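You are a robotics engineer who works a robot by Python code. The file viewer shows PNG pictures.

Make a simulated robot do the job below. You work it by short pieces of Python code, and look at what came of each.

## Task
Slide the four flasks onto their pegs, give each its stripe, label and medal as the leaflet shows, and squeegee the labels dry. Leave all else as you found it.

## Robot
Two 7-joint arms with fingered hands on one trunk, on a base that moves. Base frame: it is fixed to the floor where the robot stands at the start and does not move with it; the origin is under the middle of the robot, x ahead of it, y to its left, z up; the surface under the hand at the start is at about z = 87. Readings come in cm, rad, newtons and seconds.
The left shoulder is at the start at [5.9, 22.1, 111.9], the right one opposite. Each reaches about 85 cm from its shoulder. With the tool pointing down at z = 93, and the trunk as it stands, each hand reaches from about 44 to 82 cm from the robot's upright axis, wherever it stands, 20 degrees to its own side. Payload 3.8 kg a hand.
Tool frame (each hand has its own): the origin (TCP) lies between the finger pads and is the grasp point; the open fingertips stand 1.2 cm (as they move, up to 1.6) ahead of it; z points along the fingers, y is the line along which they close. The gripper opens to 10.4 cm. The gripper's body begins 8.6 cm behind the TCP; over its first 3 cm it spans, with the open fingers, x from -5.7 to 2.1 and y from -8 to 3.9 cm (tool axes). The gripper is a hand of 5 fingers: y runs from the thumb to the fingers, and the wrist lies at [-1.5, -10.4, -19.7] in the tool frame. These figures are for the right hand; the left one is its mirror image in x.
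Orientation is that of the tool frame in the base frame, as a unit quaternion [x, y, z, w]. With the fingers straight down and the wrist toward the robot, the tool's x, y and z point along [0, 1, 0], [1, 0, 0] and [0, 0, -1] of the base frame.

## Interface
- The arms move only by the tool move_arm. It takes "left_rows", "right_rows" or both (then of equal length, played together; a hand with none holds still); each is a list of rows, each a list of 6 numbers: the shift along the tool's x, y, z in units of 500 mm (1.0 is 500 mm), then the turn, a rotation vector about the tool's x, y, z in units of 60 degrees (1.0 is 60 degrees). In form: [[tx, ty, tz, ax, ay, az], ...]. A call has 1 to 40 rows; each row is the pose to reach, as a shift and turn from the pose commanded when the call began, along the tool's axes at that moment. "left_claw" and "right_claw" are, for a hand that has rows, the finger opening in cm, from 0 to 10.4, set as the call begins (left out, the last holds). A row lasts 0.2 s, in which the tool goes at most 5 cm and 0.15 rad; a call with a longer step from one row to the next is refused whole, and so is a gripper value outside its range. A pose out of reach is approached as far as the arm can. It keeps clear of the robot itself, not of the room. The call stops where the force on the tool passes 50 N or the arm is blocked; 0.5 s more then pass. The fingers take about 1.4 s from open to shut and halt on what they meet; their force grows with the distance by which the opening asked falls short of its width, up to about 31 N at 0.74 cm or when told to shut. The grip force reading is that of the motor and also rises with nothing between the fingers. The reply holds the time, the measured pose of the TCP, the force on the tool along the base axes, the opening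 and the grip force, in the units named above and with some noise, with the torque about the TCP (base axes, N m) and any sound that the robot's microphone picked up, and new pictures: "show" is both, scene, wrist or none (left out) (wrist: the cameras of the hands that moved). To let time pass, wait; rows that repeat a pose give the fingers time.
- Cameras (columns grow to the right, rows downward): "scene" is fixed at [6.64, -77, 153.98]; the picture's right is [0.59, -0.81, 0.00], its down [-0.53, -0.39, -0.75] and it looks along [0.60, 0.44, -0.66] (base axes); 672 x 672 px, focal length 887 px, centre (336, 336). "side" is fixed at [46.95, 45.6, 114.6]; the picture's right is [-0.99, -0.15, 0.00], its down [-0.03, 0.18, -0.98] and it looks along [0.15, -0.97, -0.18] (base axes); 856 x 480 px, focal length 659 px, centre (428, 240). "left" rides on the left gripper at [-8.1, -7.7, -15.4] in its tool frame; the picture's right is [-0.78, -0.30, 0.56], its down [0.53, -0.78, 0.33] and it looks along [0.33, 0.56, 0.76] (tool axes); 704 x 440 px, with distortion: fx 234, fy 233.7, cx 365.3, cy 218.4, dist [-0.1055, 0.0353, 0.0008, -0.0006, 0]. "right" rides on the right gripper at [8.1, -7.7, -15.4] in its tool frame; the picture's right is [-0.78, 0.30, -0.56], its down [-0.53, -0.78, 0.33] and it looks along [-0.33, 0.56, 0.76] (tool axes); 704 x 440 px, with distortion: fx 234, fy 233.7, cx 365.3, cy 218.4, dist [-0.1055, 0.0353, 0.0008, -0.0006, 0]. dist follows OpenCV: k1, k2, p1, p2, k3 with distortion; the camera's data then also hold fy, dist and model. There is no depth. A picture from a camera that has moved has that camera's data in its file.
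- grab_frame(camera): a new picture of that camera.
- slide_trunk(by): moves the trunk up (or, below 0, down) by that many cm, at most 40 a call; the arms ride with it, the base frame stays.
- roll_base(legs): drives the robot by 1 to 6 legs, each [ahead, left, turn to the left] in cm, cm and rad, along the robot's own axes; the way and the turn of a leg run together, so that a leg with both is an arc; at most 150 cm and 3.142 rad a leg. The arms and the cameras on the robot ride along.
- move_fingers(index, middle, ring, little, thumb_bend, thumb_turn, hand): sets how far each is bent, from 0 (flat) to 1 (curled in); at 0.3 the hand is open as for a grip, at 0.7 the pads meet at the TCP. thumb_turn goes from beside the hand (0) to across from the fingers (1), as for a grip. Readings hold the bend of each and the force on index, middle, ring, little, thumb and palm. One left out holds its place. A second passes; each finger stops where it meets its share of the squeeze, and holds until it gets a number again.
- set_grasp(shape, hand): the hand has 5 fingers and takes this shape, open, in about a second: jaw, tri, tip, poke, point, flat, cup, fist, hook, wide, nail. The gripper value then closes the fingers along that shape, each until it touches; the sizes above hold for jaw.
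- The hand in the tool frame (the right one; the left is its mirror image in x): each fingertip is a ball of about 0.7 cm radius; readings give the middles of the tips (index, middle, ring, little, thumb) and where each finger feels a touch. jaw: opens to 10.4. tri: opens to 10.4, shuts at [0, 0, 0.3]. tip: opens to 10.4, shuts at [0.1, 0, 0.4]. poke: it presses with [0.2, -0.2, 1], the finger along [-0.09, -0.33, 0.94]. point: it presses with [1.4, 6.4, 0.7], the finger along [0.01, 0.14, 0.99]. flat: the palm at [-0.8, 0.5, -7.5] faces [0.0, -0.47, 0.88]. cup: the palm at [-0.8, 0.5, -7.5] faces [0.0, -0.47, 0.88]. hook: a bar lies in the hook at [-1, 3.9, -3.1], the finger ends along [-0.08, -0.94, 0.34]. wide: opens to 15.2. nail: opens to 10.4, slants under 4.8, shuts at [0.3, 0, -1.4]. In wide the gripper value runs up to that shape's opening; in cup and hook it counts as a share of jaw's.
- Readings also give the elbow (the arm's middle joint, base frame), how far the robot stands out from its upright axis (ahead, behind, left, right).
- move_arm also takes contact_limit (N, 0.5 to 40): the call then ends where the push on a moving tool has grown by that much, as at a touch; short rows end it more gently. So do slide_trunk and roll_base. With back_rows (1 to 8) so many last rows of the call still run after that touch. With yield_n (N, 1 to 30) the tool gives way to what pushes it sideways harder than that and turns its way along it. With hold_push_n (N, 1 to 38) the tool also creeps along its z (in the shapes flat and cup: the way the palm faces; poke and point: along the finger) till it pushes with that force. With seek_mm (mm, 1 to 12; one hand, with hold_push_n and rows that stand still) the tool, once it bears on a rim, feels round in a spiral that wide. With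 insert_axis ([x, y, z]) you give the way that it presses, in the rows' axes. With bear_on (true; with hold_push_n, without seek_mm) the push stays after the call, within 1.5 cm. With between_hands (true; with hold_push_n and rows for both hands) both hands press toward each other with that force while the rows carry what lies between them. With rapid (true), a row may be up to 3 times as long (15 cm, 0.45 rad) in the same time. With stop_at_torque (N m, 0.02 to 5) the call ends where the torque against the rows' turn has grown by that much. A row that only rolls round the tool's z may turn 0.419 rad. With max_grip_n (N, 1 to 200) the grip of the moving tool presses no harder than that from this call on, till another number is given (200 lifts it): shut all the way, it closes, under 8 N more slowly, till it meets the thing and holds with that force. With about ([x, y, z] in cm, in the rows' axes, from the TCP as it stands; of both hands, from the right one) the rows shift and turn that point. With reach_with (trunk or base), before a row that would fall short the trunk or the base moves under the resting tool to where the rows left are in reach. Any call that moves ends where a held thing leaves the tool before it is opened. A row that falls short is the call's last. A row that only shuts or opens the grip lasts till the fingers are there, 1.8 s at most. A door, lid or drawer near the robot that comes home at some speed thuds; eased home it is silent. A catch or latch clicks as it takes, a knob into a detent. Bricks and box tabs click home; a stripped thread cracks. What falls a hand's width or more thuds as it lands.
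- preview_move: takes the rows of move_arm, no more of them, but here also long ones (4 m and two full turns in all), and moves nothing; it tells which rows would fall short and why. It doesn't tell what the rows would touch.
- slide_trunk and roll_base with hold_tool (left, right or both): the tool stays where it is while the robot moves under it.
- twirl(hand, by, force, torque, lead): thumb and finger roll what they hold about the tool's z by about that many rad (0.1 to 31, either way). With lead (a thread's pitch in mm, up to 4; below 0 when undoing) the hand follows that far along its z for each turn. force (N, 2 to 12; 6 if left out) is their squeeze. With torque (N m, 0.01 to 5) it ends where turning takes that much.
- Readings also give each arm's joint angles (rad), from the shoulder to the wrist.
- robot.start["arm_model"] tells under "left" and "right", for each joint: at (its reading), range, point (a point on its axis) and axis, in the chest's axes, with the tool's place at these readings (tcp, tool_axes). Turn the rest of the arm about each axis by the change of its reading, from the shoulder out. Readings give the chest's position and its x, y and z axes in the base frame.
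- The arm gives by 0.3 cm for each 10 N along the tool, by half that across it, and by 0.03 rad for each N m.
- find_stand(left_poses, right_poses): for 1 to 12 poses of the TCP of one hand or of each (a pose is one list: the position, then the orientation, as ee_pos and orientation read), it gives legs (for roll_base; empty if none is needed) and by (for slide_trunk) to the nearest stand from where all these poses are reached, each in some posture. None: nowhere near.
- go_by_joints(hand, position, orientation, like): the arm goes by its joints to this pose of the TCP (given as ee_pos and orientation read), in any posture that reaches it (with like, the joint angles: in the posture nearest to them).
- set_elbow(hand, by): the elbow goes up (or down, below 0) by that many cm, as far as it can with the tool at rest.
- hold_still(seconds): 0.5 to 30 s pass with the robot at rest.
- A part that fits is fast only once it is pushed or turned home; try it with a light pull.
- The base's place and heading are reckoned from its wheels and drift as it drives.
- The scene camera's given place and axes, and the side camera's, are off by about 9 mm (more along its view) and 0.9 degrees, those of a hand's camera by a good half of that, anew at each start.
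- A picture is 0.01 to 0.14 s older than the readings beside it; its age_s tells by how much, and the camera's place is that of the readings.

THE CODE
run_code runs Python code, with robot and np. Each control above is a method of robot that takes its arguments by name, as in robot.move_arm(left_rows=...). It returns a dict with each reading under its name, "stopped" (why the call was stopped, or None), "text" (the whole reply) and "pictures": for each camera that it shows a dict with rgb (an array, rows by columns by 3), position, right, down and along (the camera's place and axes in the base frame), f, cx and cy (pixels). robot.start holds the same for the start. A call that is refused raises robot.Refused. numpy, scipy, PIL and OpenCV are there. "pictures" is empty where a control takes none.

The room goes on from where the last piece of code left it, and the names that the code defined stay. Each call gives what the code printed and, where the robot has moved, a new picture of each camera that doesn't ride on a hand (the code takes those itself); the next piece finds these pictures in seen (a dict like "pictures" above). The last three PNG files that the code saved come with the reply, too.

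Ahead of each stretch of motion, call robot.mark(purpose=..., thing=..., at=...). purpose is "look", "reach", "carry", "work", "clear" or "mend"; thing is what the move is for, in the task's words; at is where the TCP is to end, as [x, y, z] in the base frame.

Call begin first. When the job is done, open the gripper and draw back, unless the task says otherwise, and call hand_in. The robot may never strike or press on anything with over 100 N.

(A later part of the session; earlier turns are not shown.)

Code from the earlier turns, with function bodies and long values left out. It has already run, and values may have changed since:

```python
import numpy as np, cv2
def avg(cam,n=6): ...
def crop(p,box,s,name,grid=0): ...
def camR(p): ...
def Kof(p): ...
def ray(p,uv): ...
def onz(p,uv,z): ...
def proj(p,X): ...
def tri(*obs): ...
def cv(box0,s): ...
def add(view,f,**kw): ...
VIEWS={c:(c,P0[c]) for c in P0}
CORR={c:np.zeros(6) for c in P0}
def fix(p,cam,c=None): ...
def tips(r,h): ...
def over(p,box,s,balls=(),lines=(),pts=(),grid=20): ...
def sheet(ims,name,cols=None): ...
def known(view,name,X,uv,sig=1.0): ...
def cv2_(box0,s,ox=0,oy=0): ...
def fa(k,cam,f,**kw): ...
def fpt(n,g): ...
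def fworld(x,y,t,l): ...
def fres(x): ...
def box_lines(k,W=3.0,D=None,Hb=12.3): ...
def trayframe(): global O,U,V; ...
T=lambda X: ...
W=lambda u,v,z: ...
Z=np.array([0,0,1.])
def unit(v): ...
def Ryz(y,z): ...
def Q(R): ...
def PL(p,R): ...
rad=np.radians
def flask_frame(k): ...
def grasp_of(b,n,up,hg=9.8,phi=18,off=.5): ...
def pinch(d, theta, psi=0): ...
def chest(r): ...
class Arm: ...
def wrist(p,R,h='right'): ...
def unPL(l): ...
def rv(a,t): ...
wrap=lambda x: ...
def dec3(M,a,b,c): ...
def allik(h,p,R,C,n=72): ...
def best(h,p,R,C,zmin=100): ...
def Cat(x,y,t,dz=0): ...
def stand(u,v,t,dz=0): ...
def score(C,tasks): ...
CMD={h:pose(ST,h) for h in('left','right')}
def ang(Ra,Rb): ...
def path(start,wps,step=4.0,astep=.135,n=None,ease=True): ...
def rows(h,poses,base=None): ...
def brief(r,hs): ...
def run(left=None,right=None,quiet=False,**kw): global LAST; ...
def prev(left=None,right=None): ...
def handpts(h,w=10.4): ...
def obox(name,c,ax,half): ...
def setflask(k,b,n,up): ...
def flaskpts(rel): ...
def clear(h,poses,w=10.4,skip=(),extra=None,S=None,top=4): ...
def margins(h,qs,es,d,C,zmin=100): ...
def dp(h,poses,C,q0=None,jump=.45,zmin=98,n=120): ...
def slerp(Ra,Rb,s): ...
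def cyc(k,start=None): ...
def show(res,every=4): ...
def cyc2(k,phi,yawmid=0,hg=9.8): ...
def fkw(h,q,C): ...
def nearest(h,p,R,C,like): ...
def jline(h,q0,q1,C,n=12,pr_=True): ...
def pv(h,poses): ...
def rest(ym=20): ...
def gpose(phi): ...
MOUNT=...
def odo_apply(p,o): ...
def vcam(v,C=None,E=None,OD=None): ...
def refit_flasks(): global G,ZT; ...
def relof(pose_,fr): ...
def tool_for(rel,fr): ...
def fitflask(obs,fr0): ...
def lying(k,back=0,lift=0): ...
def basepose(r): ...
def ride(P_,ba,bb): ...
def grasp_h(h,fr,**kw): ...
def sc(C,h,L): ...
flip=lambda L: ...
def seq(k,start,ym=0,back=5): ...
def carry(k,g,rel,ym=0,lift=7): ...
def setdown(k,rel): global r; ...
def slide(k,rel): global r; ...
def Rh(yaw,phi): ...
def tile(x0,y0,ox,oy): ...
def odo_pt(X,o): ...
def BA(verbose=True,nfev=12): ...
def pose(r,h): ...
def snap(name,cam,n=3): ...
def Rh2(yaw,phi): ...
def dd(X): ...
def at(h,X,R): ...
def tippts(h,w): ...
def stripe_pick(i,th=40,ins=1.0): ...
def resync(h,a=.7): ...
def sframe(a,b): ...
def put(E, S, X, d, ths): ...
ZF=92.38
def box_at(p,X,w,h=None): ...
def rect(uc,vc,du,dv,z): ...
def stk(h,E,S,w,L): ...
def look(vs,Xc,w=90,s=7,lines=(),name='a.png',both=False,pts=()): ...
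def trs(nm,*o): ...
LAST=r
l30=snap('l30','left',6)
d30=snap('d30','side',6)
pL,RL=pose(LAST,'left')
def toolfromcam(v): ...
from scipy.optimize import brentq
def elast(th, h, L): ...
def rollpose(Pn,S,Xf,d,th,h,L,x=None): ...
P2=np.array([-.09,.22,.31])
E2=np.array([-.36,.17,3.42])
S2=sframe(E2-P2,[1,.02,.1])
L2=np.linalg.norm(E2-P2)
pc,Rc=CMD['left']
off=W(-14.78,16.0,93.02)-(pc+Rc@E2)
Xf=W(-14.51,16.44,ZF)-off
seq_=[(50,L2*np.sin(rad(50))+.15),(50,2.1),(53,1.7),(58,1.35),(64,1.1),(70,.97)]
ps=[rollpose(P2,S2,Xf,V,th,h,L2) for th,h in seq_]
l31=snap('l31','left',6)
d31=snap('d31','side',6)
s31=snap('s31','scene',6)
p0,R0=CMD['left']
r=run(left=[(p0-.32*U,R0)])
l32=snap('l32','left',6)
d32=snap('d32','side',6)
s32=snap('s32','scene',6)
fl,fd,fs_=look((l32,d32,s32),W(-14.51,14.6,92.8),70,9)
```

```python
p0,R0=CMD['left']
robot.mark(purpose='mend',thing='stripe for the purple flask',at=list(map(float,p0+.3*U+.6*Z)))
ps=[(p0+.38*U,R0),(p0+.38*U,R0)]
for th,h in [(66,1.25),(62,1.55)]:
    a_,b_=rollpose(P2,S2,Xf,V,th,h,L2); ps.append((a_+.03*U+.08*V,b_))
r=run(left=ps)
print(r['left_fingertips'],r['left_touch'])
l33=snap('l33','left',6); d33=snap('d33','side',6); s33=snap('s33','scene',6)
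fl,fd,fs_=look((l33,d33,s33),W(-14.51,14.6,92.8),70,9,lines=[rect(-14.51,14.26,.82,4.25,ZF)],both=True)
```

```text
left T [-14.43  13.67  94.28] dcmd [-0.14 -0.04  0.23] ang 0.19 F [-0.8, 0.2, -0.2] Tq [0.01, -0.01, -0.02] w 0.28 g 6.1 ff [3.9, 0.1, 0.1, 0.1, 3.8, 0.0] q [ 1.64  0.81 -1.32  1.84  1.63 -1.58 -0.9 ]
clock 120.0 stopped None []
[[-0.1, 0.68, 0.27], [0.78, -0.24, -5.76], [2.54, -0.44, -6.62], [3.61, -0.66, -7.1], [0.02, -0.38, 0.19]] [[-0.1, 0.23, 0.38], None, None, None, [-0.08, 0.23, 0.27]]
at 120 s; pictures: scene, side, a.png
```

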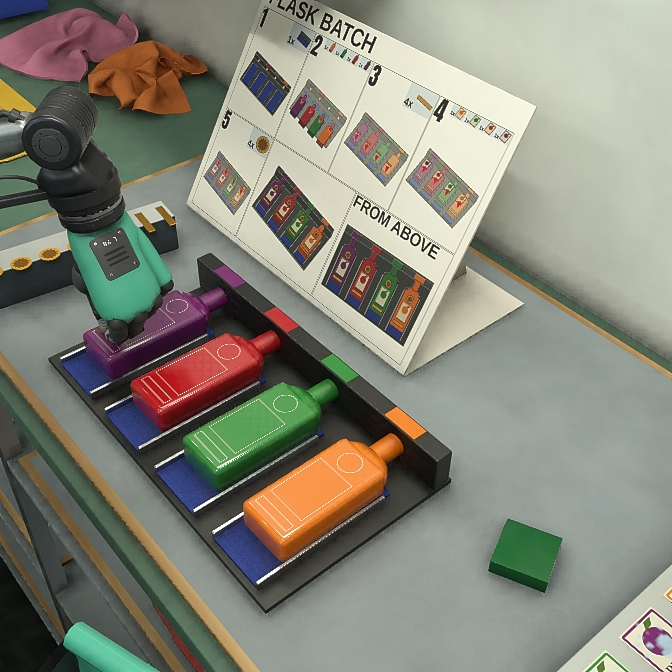

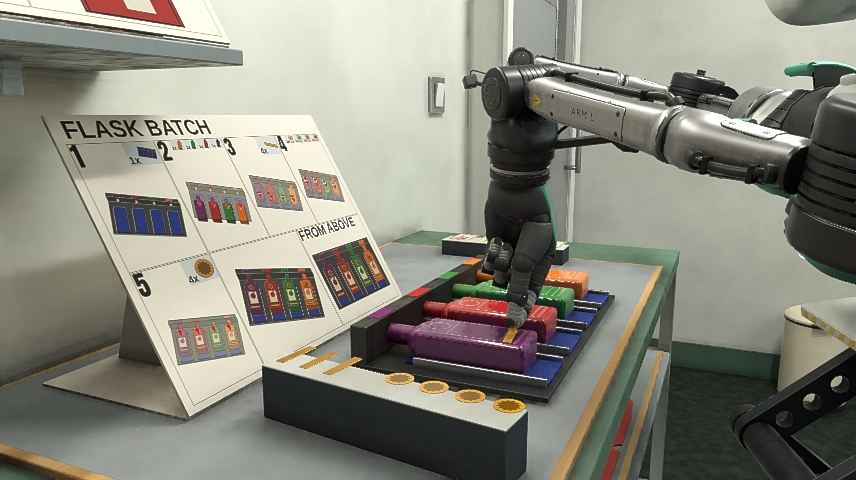

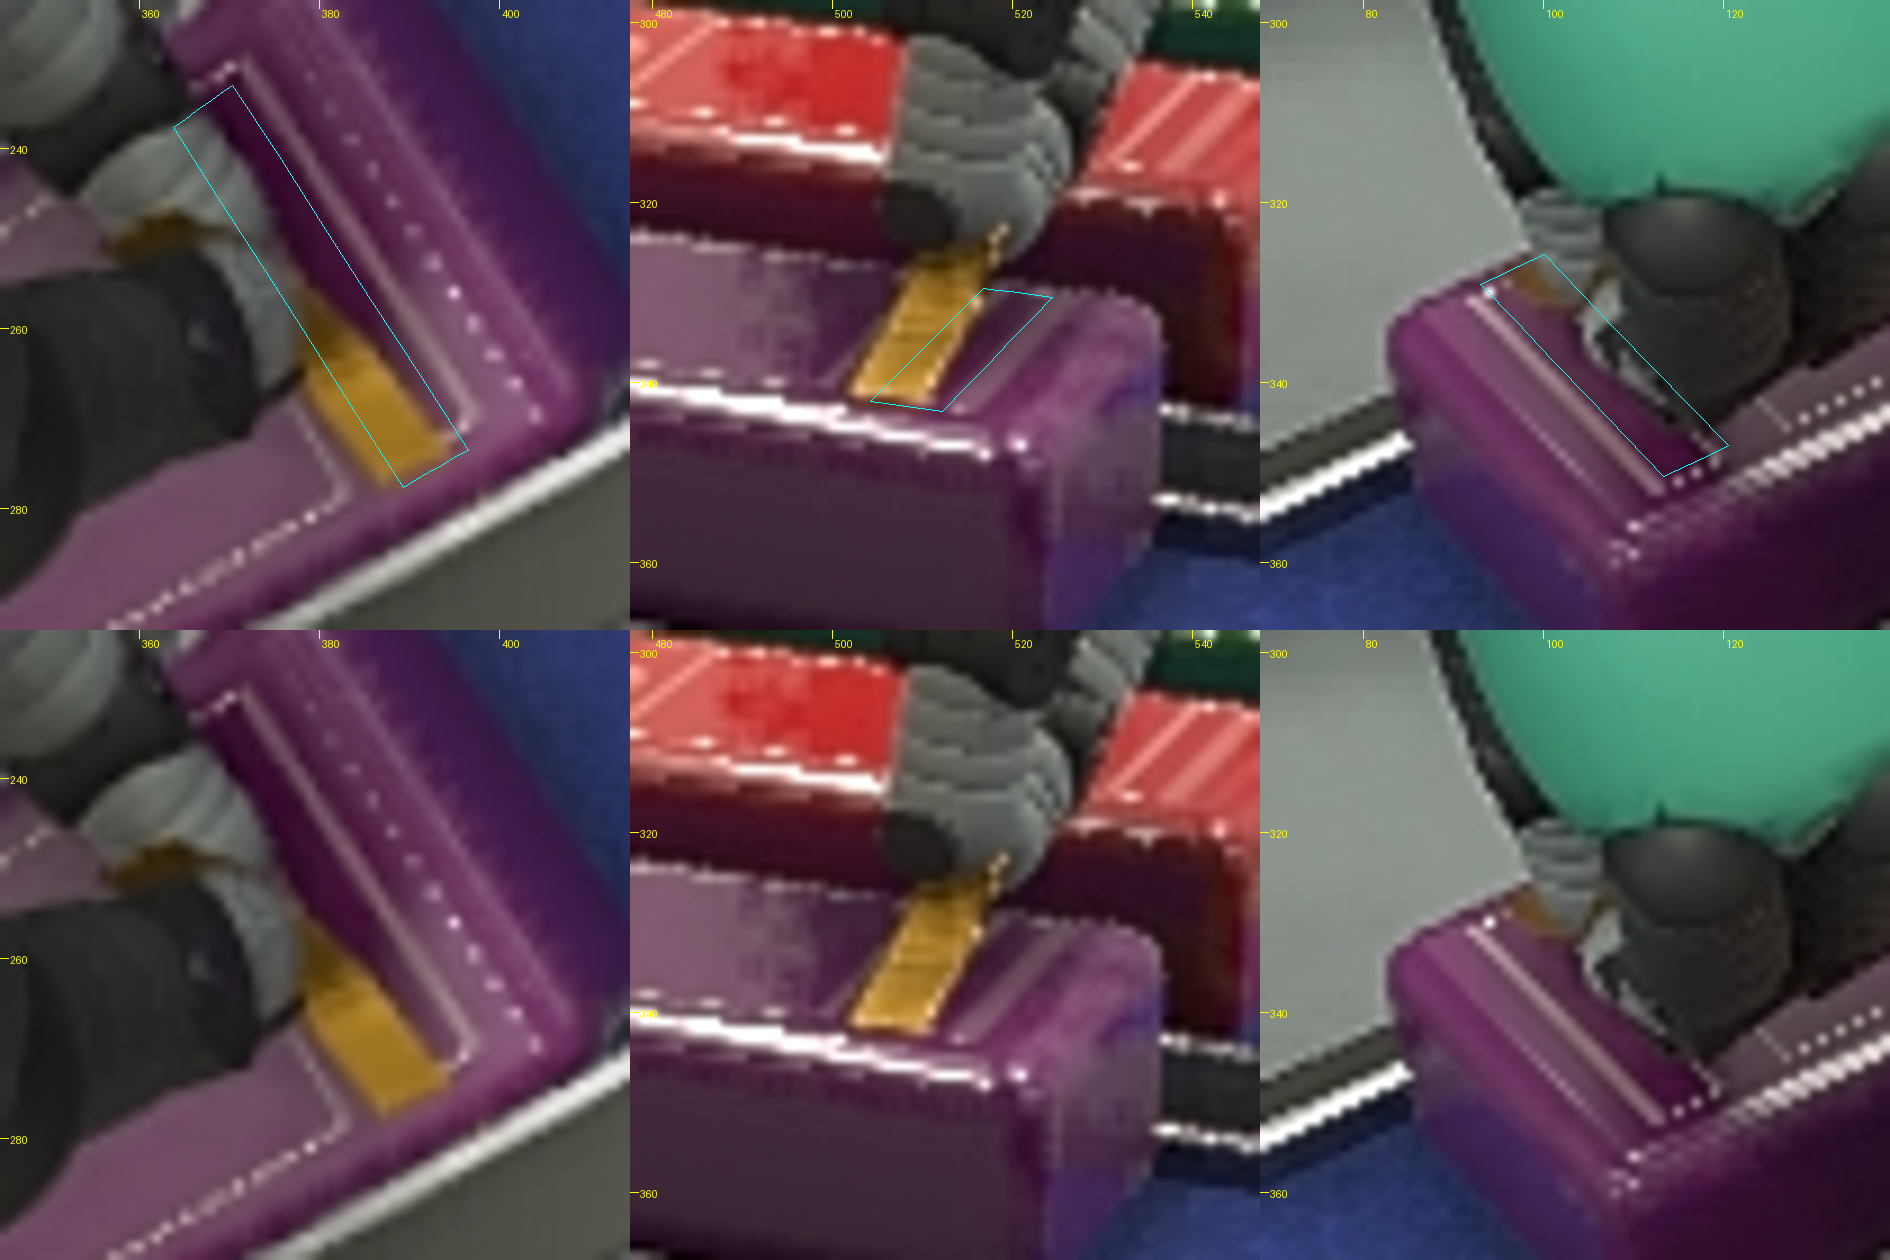

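```python
a_,b_=rollpose(P2,S2,Xf,V,70,1.2,L2); tgt=(a_+(.03-.40)*U+(.08-.1)*V,b_)
robot.mark(purpose='carry',thing='stripe for the purple flask',at=list(map(float,tgt[0])))
p0,R0=CMD['left']
r=run(left=[(p0-.35*U-.08*V-.05*Z,slerp(R0,b_,.3)),tgt])
l34=snap('l34','left',6)
r=robot.move_fingers(thumb_bend=.6,hand='left'); LAST=r; brief(r,['left'])
print(r['left_bend'],r['left_fingertips'],r['left_touch'])
l35=snap('l35','left',6); d35=snap('d35','side',6); s35=snap('s35','scene',6)
fl0,fl,fd=look((l34,l35,d35),W(-14.7,14.6,92.8),70,9)
```

```text
left T [-14.7   13.68  93.8 ] dcmd [0.01 0.04 0.11] ang 0.42 F [-0.9, 0.3, 0.0] Tq [0.03, -0.01, 0.01] w 0.28 g 5.8 ff [3.8, 0.0, 0.0, 0.0, 3.9, 0.0] q [ 1.58  0.88 -1.27  1.83  1.73 -1.52 -0.97]
clock 120.9 stopped None []
left T [-14.69  13.65  93.8 ] dcmd [0.01 0.01 0.11] ang 0.23 F [0.9, 0.5, 0.9] Tq [0.0, 0.0, -0.03] w 0.93 g 0.8 ff [0.8, 0.1, 0.1, 0.0, 0.0, 0.0] q [ 1.59  0.88 -1.27  1.83  1.73 -1.52 -0.97]
clock 122.2 stopped None []
[0.7, 1.0, 1.0, 1.0, 0.64, 1.0] [[-0.16, 0.67, 0.3], [0.85, -0.31, -5.79], [2.53, -0.53, -6.48], [3.58, -0.6, -7.12], [0.15, -1.72, 0.34]] [[-0.06, 0.16, 0.02], None, None, None, None]
at 122 s; pictures: scene, side, a.png
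```

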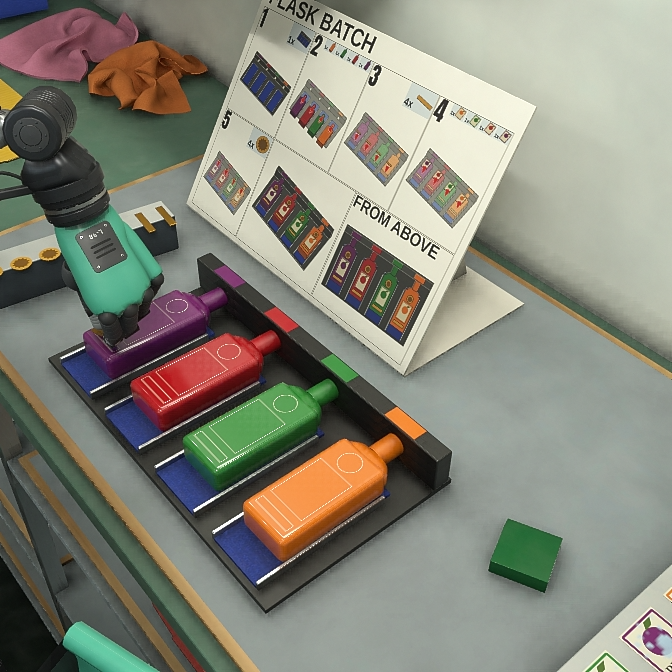

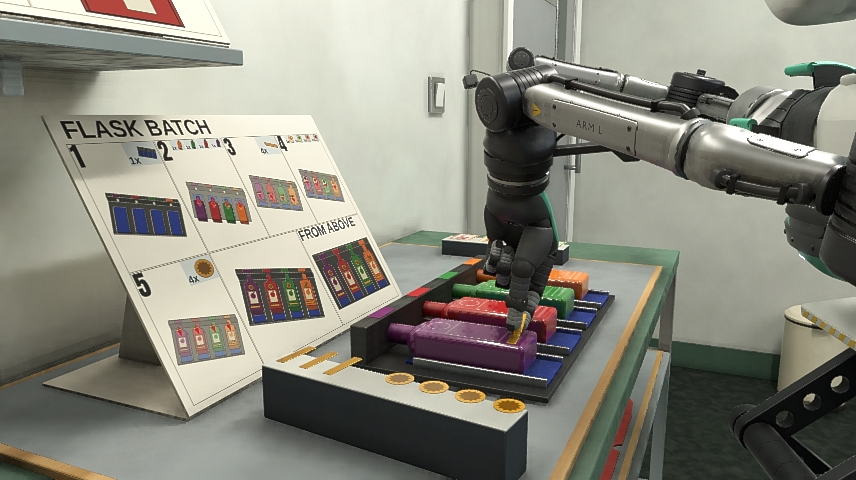

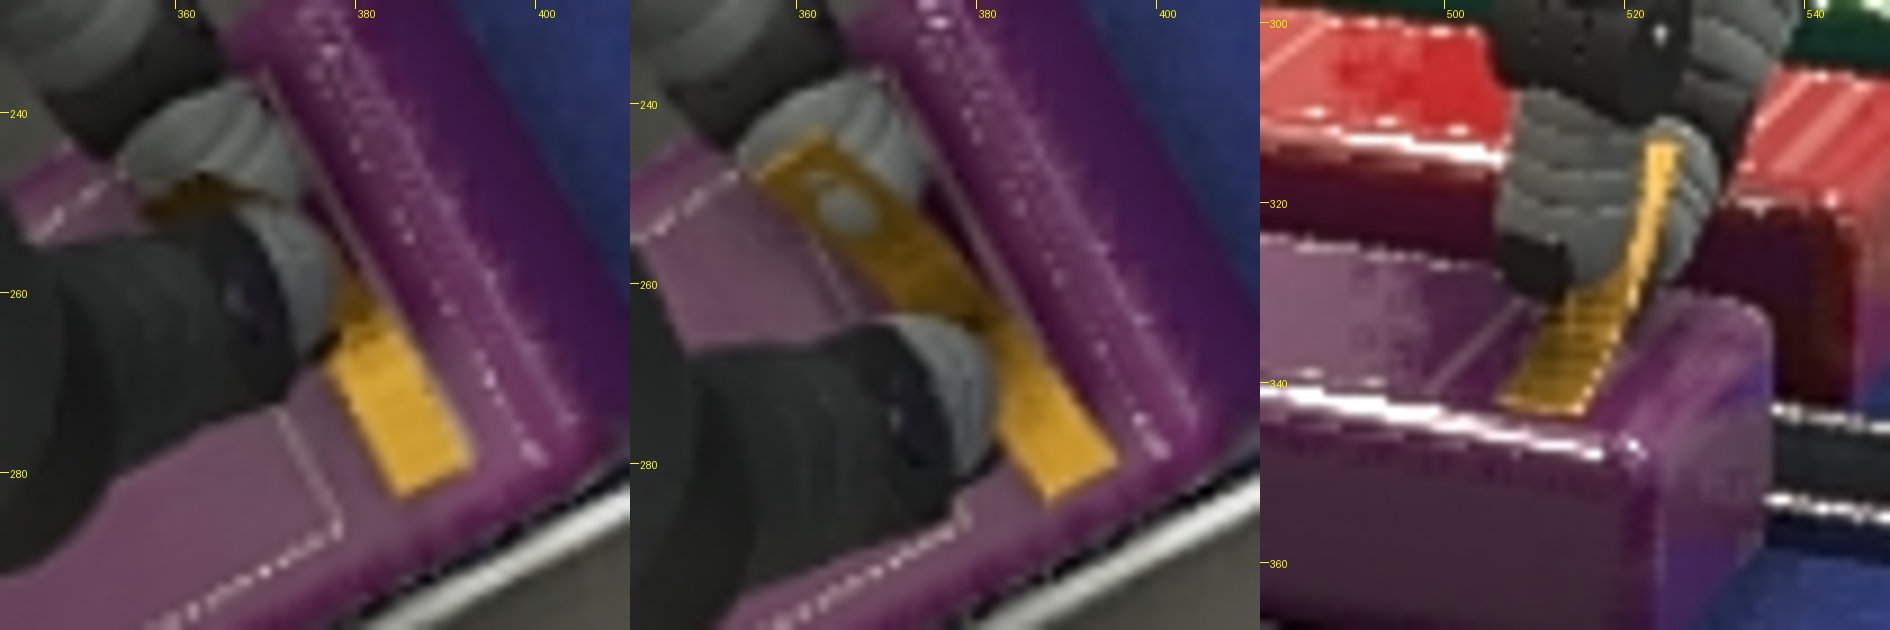

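```python
tp_=tips(LAST,'left'); print('index',T(tp_[0]),'thumb',T(tp_[4]))
IX=np.array(LAST['left_fingertips'][0]); TH=np.array(LAST['left_fingertips'][4])
p0,R0=CMD['left']; I0=p0+R0@IX
print('tilt',np.degrees(np.arctan2(-R0[2,2],R0[:,2]@V)))
ps=[]
for k in (.22,.48,.74,.92,1):
    R=rv(U,-rad(30)*k)[0]@R0; I=I0+Z*.45*k+V*.1*k; ps.append((I-R@IX,R))
p,R=ps[-1]; print('end tilt',np.degrees(np.arctan2(-R[2,2],R[:,2]@V)),T(p+R@IX),T(p+R@TH)); print(pv('left',ps))
```

```text
index [-14.81  13.12  93.29] thumb [-14.55  15.39  94.05]
tilt 70.81744067668379
end tilt 100.81744067668377 [-14.82  13.21  93.62] [-14.56  15.56  93.15]
every row is in reach
at 122 s; pictures: scene, side
```

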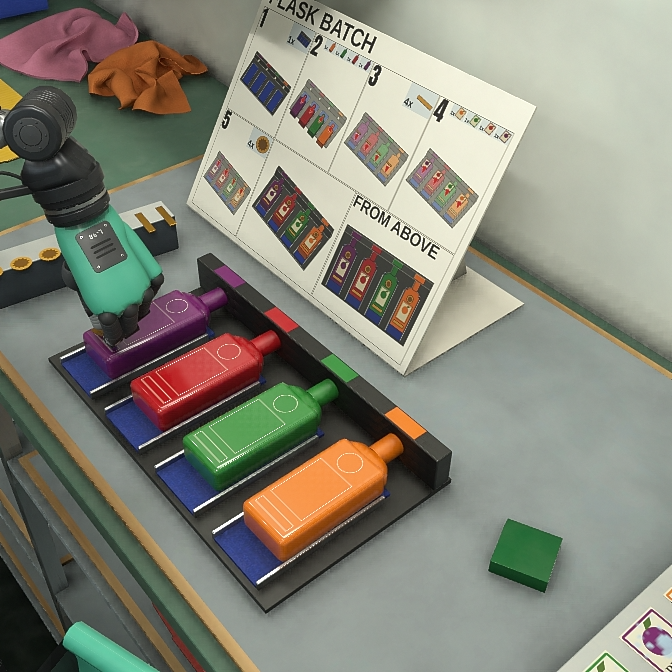

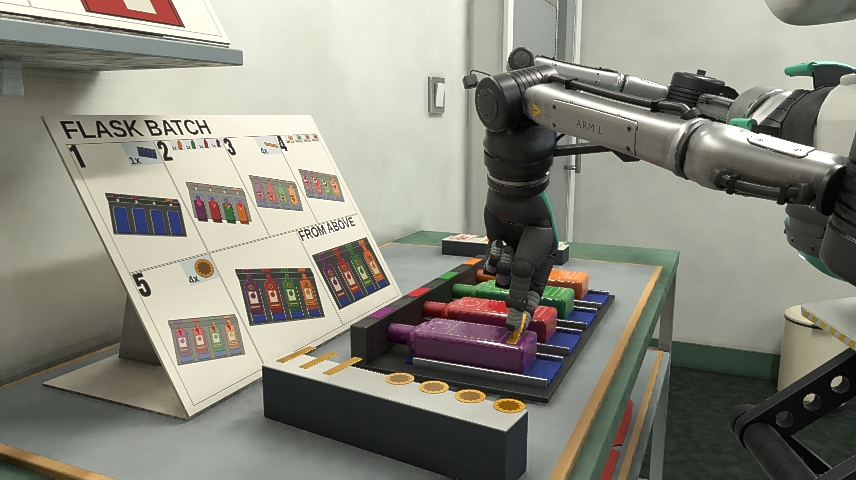

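```python
robot.mark(purpose='work',thing='press the stripe onto the purple flask',at=list(map(float,ps[-1][0])))
r=run(left=ps)
print(r['left_bend'],r['left_fingertips'],r['left_touch']); tp_=tips(LAST,'left'); print('index',T(tp_[0]),'thumb',T(tp_[4]))
l36=snap('l36','left',6); d36=snap('d36','side',6); s36=snap('s36','scene',6)
fl,fd,fs_=look((l36,d36,s36),W(-14.7,14.6,92.8),70,9)
```

```text
left T [-14.72  14.02  94.  ] dcmd [0.01 0.09 0.2 ] ang 0.31 F [0.3, 0.3, 2.4] Tq [0.01, -0.05, 0.0] w 0.94 g 1.8 ff [0.6, 0.1, 0.1, 0.1, 1.9, 0.1] q [ 1.39  0.99 -1.13  1.66  2.17 -1.39 -1.3 ]
clock 123.8 stopped None []
[0.7, 1.0, 1.0, 1.0, 0.66, 1.0] [[-0.16, 0.67, 0.3], [0.85, -0.31, -5.79], [2.53, -0.53, -6.48], [3.58, -0.6, -7.12], [0.15, -1.65, 0.4]] [[-0.02, 0.25, -0.12], None, None, None, [-0.34, -2.02, 1.28]]
index [-14.84  13.3   93.82] thumb [-14.57  15.57  93.31]
at 124 s; pictures: scene, side, a.png
```

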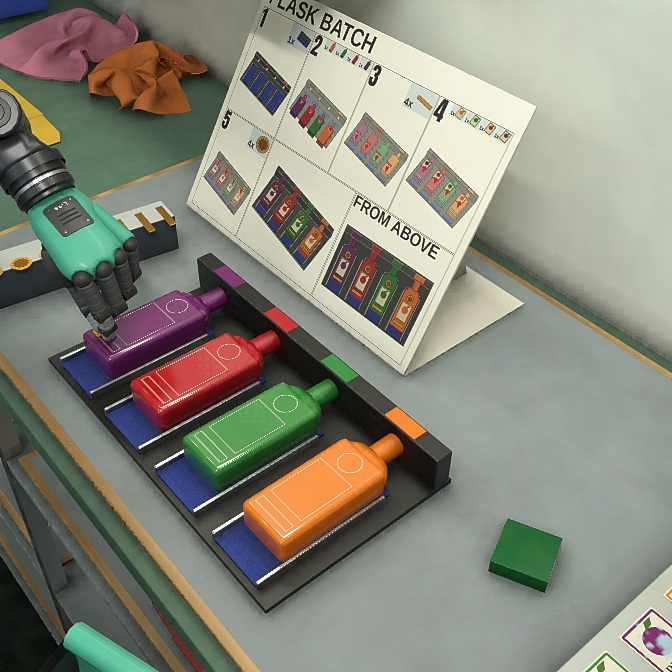

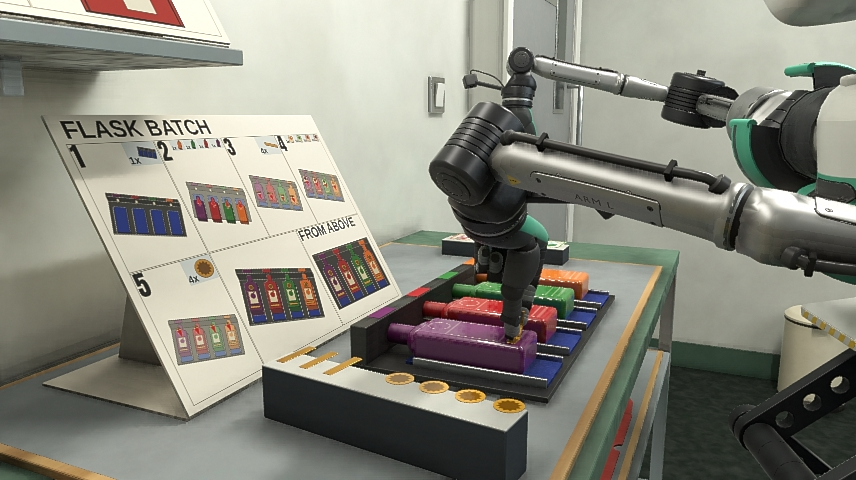

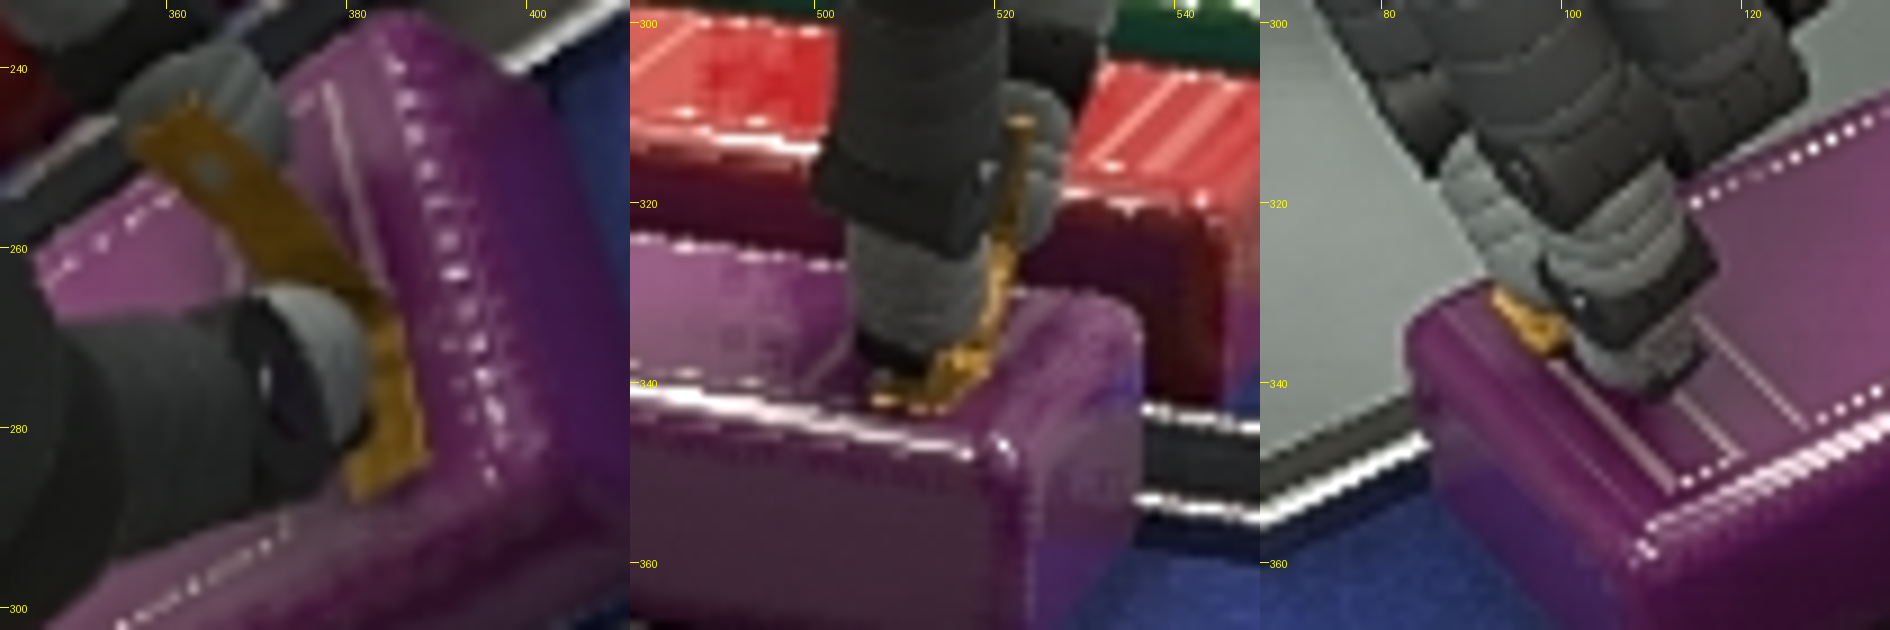

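```python
resync('left',1.); p0,R0=CMD['left']
r=run(left=[(p0,R0),(p0+.15*U,R0),(p0+.3*U,R0),(p0+.3*U,R0)],hold_push_n=6)
print(r['left_bend'],r['left_fingertips'],r['left_touch']); print([l for l in r['text'].split('\n') if 'push' in l or 'mean' in l])
l37=snap('l37','left',6); s37=snap('s37','scene',6)
p0,R0=CMD['left']
r=run(left=[(p0-V*x,R0) for x in(.4,.9,1.4)],hold_push_n=4)
print(r['left_bend'],r['left_fingertips'],r['left_touch']); print([l for l in r['text'].split('\n') if 'push' in l or 'mean' in l])
l38=snap('l38','left',6); d38=snap('d38','side',6); s38=snap('s38','scene',6)
Xc=W(-14.5,14.3,92.8); LN=[rect(-14.51,14.26,.82,4.25,ZF)]
sheet([over(p,box_at(p,Xc,70),9,lines=L) for p,L in ((l37,()),(s37,LN),(s38,LN),(l38,()),(d38,()),(s38,()))],'a.png',3)
```

```text
(resynced left )
left T [-14.32  13.86  93.99] dcmd [0. 0. 0.] ang 0.0 F [-0.6, 0.4, 2.1] Tq [0.03, 0.03, -0.02] w 0.85 g 1.2 ff [0.1, 0.0, 0.0, 0.0, 2.4, 0.0] q [ 1.39  0.98 -1.13  1.65  2.16 -1.4  -1.3 ]
clock 125.2 stopped stopped in row 4 (left hand): the held thing left the tool; the commanded pose is now the measured one []
[0.7, 1.0, 1.0, 1.0, 0.64, 1.0] [[-0.16, 0.67, 0.3], [0.85, -0.31, -5.79], [2.53, -0.53, -6.48], [3.58, -0.6, -7.12], [-0.21, -1.6, 0.31]] [None, None, None, None, [-0.61, -1.89, 1.18]]
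[]
(resynced left )
left T [-14.45  12.53  93.97] dcmd [0. 0. 0.] ang 0.0 F [0.6, 1.1, 0.0] Tq [0.06, -0.02, 0.0] w 0.91 g 0.6 ff [0.1, 0.1, 0.0, 0.0, 0.8, 0.1] q [ 1.39  0.97 -1.13  1.68  2.15 -1.37 -1.26]
clock 126.7 stopped None []
[0.7, 1.0, 1.0, 1.0, 0.65, 1.0] [[-0.16, 0.67, 0.3], [0.85, -0.31, -5.79], [2.53, -0.53, -6.48], [3.58, -0.6, -7.12], [-0.11, -1.56, 0.29]] [None, None, None, None, [-0.47, -1.93, 1.15]]
[]
at 127 s; pictures: scene, side, a.png
```

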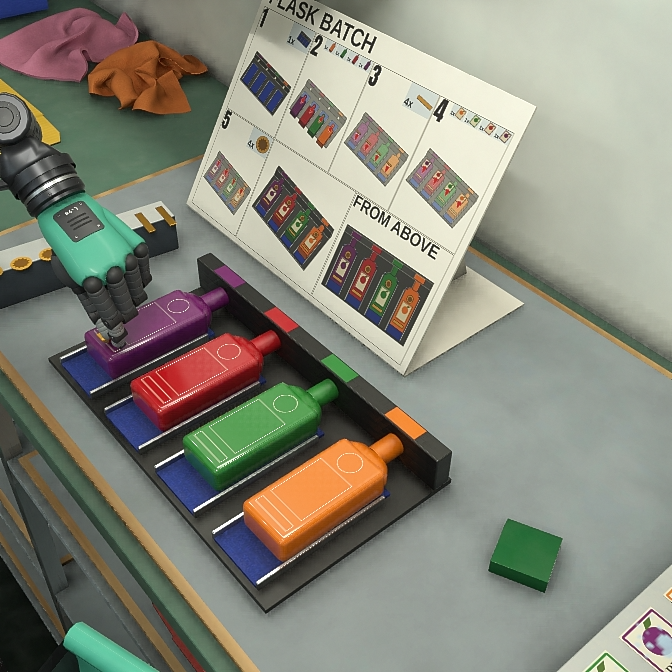

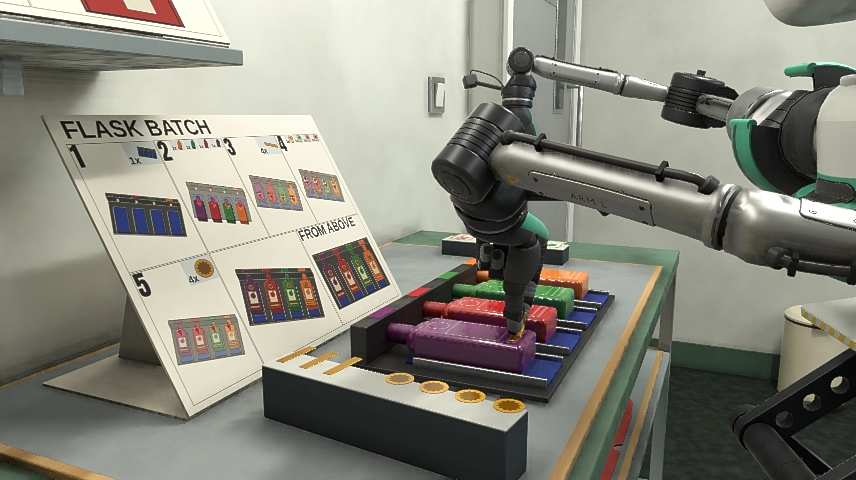

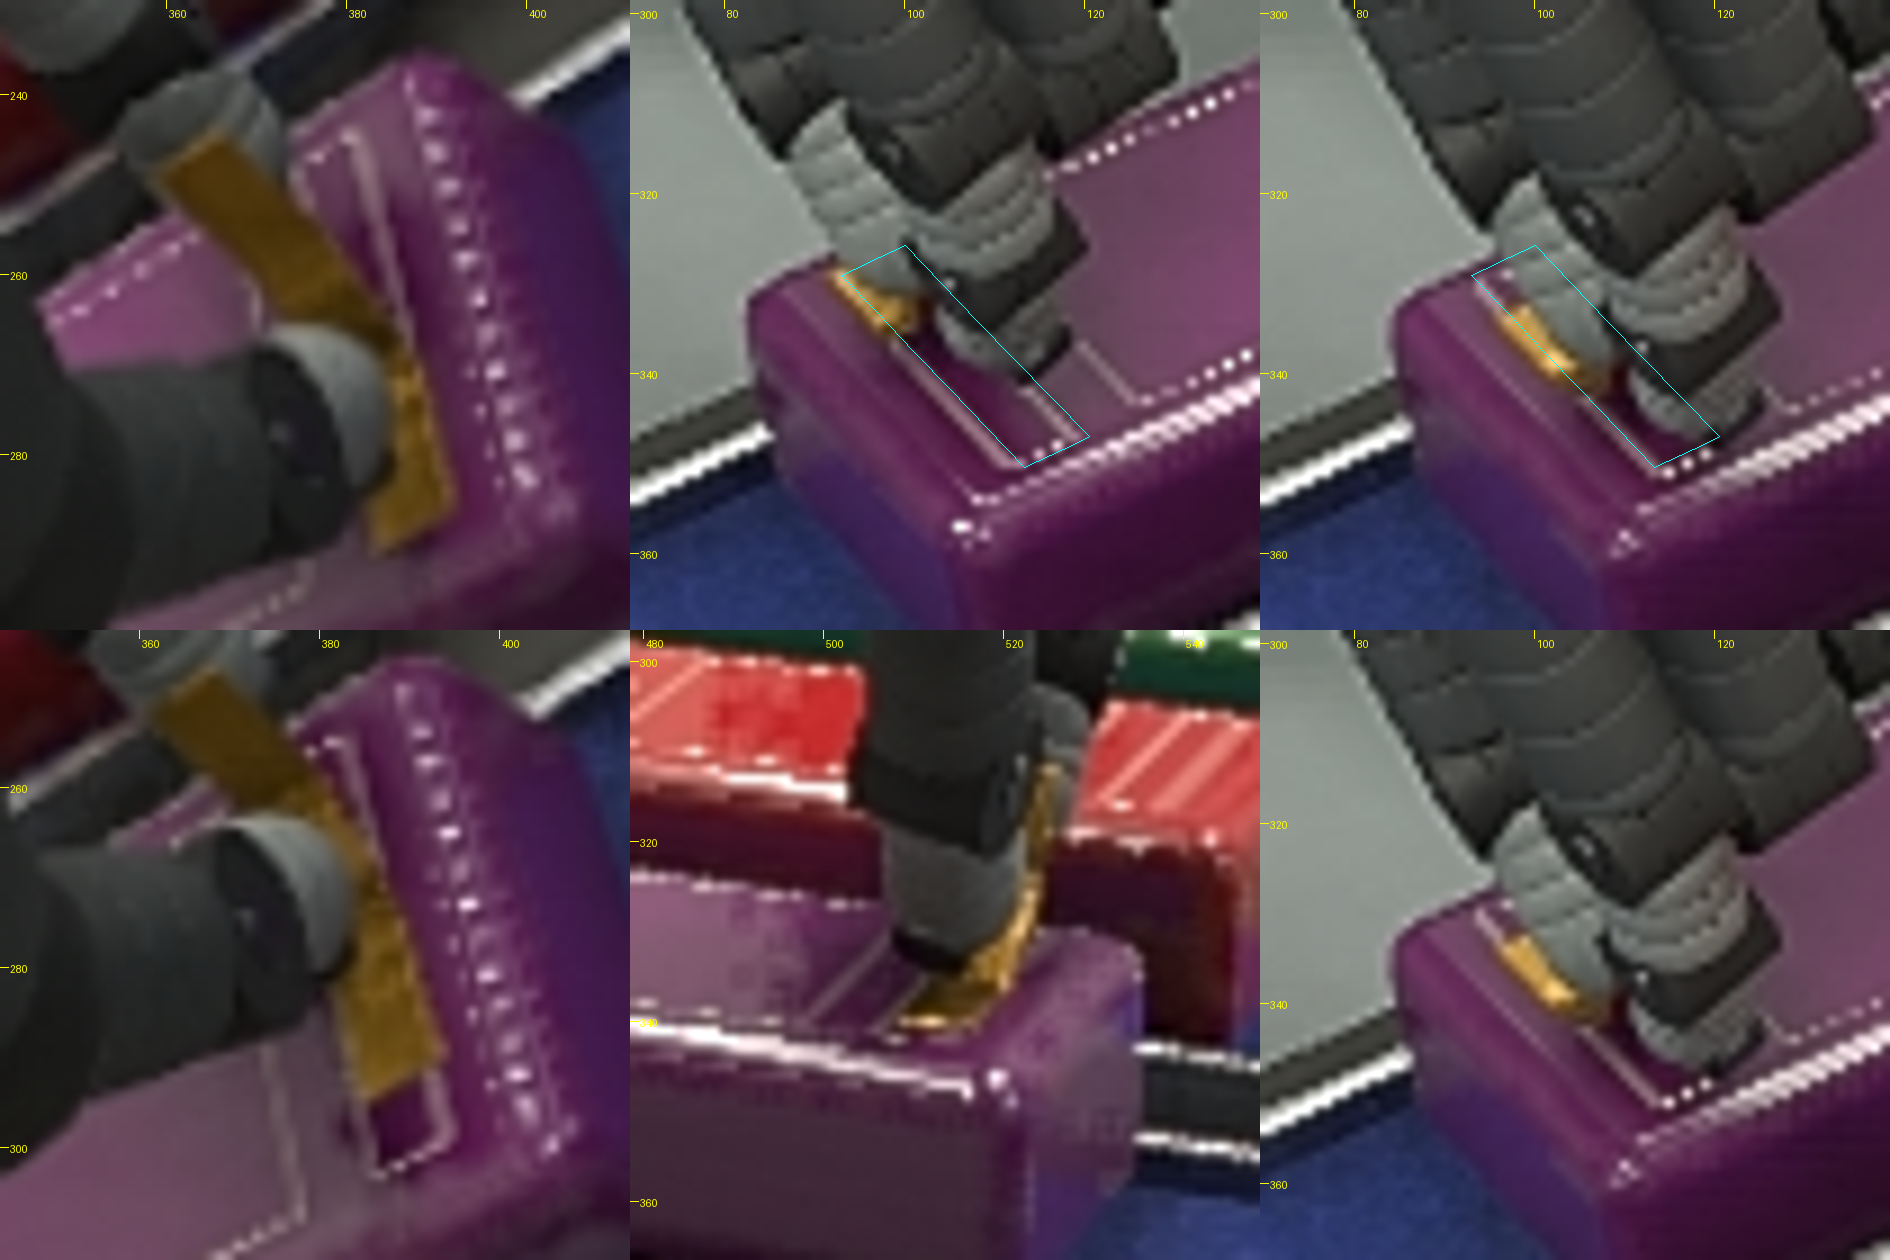

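```python
l39=snap('l39','left',12); d39=snap('d39','side',12); s39=snap('s39','scene',12)
fl,fd,fs_=look((l39,d39,s39),W(-14.6,13.9,93.2),52,12)
tp_=tips(LAST,'left'); print('index',T(tp_[0]),'thumb',T(tp_[4])); pL,RL=pose(LAST,'left'); print('touch',T(pL+RL@np.array(LAST['left_touch'][4])))
print(LAST['text'])
```

```text
index [-14.57  11.81  93.79] thumb [-14.57  14.    93.38]
touch [-14.86  14.19  92.44]
clock: 126.7
left_ee_pos: [48.65, -20.98, 93.97]
left_orientation: [0.988, -0.117, 0.03, 0.099]
left_wrist_force: [0.6, 1.1, 0.0]
left_wrist_torque: [0.06, -0.02, 0.0]
left_grip_width: 0.91
left_gripper_force: 0.6
left_shape: fingers
left_bend: [0.7, 1.0, 1.0, 1.0, 0.65, 1.0]
left_finger forces: [0.1, 0.1, 0.0, 0.0, 0.8, 0.1]
left_fingertips: [[-0.16, 0.67, 0.3], [0.85, -0.31, -5.79], [2.53, -0.53, -6.48], [3.58, -0.6, -7.12], [-0.11, -1.56, 0.29]]
left_touch: [-, -, -, -, [-0.47, -1.93, 1.15]]
left_joint angles: [1.388, 0.972, -1.126, 1.679, 2.149, -1.37, -1.264]
left_elbow: [23.03, 8.11, 106.58]
right_ee_pos: [54.3, -81.21, 102.96]
right_orientation: [0.916, -0.124, 0.05, -0.379]
right_wrist_force: [0.1, 0.7, 0.4]
right_wrist_torque: [0.01, -0.03, 0.02]
right_grip_width: 7.28
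right_gripper_force: 0.1
right_shape: jaw
right_bend: [0.42, 0.42, 0.42, 0.43, 0.42, 0.99]
right_finger forces: [0.0, 0.1, 0.0, 0.0, 0.0, 0.1]
right_fingertips: [[0.59, 4.36, 0.34], [-1.13, 4.36, 0.4], [-2.66, 4.34, 0.07], [-4.38, 4.5, -1.33], [0.0, -4.51, 0.34]]
right_joint angles: [2.501, 1.333, -2.133, 1.391, 1.834, -1.728, 1.946]
right_elbow: [18.91, -87.0, 117.23]
left joints allow a turn about the tool's z of: [2.094, -3.84]
trunk travel left (down, up): [-20.0, 25.7]
robot x, y, heading: [2.1, -38.4, 0.06]
stands out: [57.1, 32.3, 52.2, 56.4]
chest position: [4.15, -37.88, 112.59]
chest axes: [[0.9832, 0.0607, -0.1724], [-0.0616, 0.9981, 0.0001], [0.1721, 0.0105, 0.985]]
at 127 s; pictures: a.png
```

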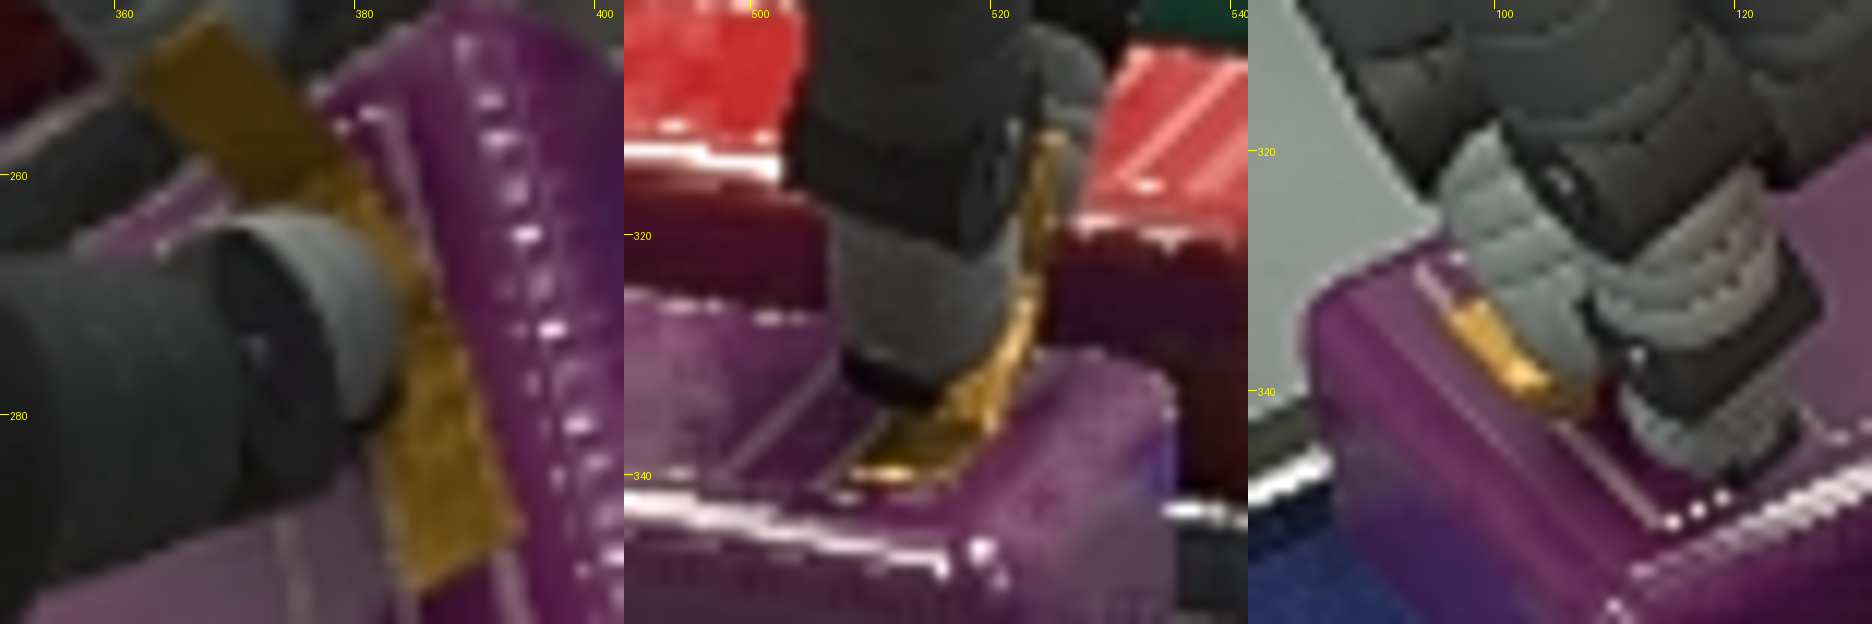

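```python
trs('near',(l39,fl(220,15)),(d39,fd(1058,133)))
trs('h1',(l39,fl(345,165)),(d39,fd(1038,295)))
trs('far',(l39,fl(525,535)),(d39,fd(955,478)),(s39,fs_(1445,315)))
trs('far2',(l39,fl(525,535)),(d39,fd(955,478)))
trs('far+u',(l39,fl(420,592)),(d39,fd(850,474)))
# -u edge of stripe on plane u=const from left cam
def onu(p,uv,u):
    d=ray(p,uv)[0]; o=p['position']; t=(u-T(o)[0])/(d@U); return o+d*t
print('outline',T(onz(l39,fl(380,112),ZF)),T(onz(l39,fl(510,600),ZF)))
for q in [(220,15),(290,95),(345,165),(385,215),(425,280),(465,350),(495,440),(525,535)]: print(q,T(onu(l39,fl(*q),-14.98)).round(2))
```

```text
near [-15.06  12.14  94.4 ] [-0.59  0.45 -0.41] [[-0.9, 0.3], [0.6, 0.4]]
h1 [-15.08  12.9   93.22] [-0.68 -0.52  0.61] [[-0.1, 0.0], [0.1, 0.0]]
far [-15.14  15.5   92.39] [-0.7  -3.23  0.93] [[-1.2, 0.0], [-0.1, 0.3], [-0.7, 0.5]]
far2 [-15.21  15.56  92.43] [-0.77 -3.29  0.88] [[-0.6, 0.2], [0.4, 0.3]]
far+u [-14.27  15.51  92.32] [ 0.15 -3.24  1.08] [[-0.4, 0.1], [0.3, 0.2]]
outline [-14.95  12.05  92.38] [-15.01  15.9   92.38]
(220, 15) [-14.98  11.95  94.15]
(290, 95) [-14.98  12.37  93.52]
(345, 165) [-14.98  12.78  93.04]
(385, 215) [-14.98  13.06  92.69]
(425, 280) [-14.98  13.49  92.39]
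(465, 350) [-14.98  13.96  92.1 ]
(495, 440) [-14.98  14.63  92.02]
(525, 535) [-14.98  15.32  91.95]
at 127 s; pictures: none, as the robot has not moved
```

```python
p0,R0=CMD['left']
robot.mark(purpose='mend',thing='stripe on the purple flask',at=list(map(float,p0+.95*V+.15*U)))
r=run(left=[(p0,R0)]+[(p0+(V*.95+U*.15)*x,R0) for x in(.3,.65,1,1)],hold_push_n=4)
print(r['left_bend'],r['left_fingertips'],r['left_touch']); print(r['text'].split('\n')[:6])
l40=snap('l40','left',8); d40=snap('d40','side',8); s40=snap('s40','scene',8)
fl,fd,fs_=look((l40,d40,s40),W(-14.6,14.3,93),62,10)
```

```text
(resynced left )
left T [-14.19  13.38  93.67] dcmd [0. 0. 0.] ang 0.0 F [-0.6, -2.2, 4.7] Tq [0.04, 0.0, 0.03] w 0.67 g 2.3 ff [0.1, 0.1, 0.0, 0.0, 4.2, 0.0] q [ 1.38  0.97 -1.12  1.65  2.15 -1.39 -1.29]
clock 128.3 stopped None []
[0.7, 1.0, 1.0, 1.0, 0.63, 1.0] [[-0.23, 0.83, 0.31], [0.85, -0.31, -5.79], [2.53, -0.53, -6.48], [3.58, -0.6, -7.12], [-0.26, -1.35, 0.21]] [None, None, None, None, [-0.6, -1.71, 1.11]]
['clock: 128.3', 'left_ee_pos: [49.12, -20.23, 93.67]', 'left_orientation: [0.988, -0.117, 0.03, 0.1]', 'left_wrist_force: [-0.6, -2.2, 4.7]', 'left_wrist_torque: [0.04, 0.0, 0.03]', 'left_grip_width: 0.67']
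at 128 s; pictures: scene, side, a.png
```

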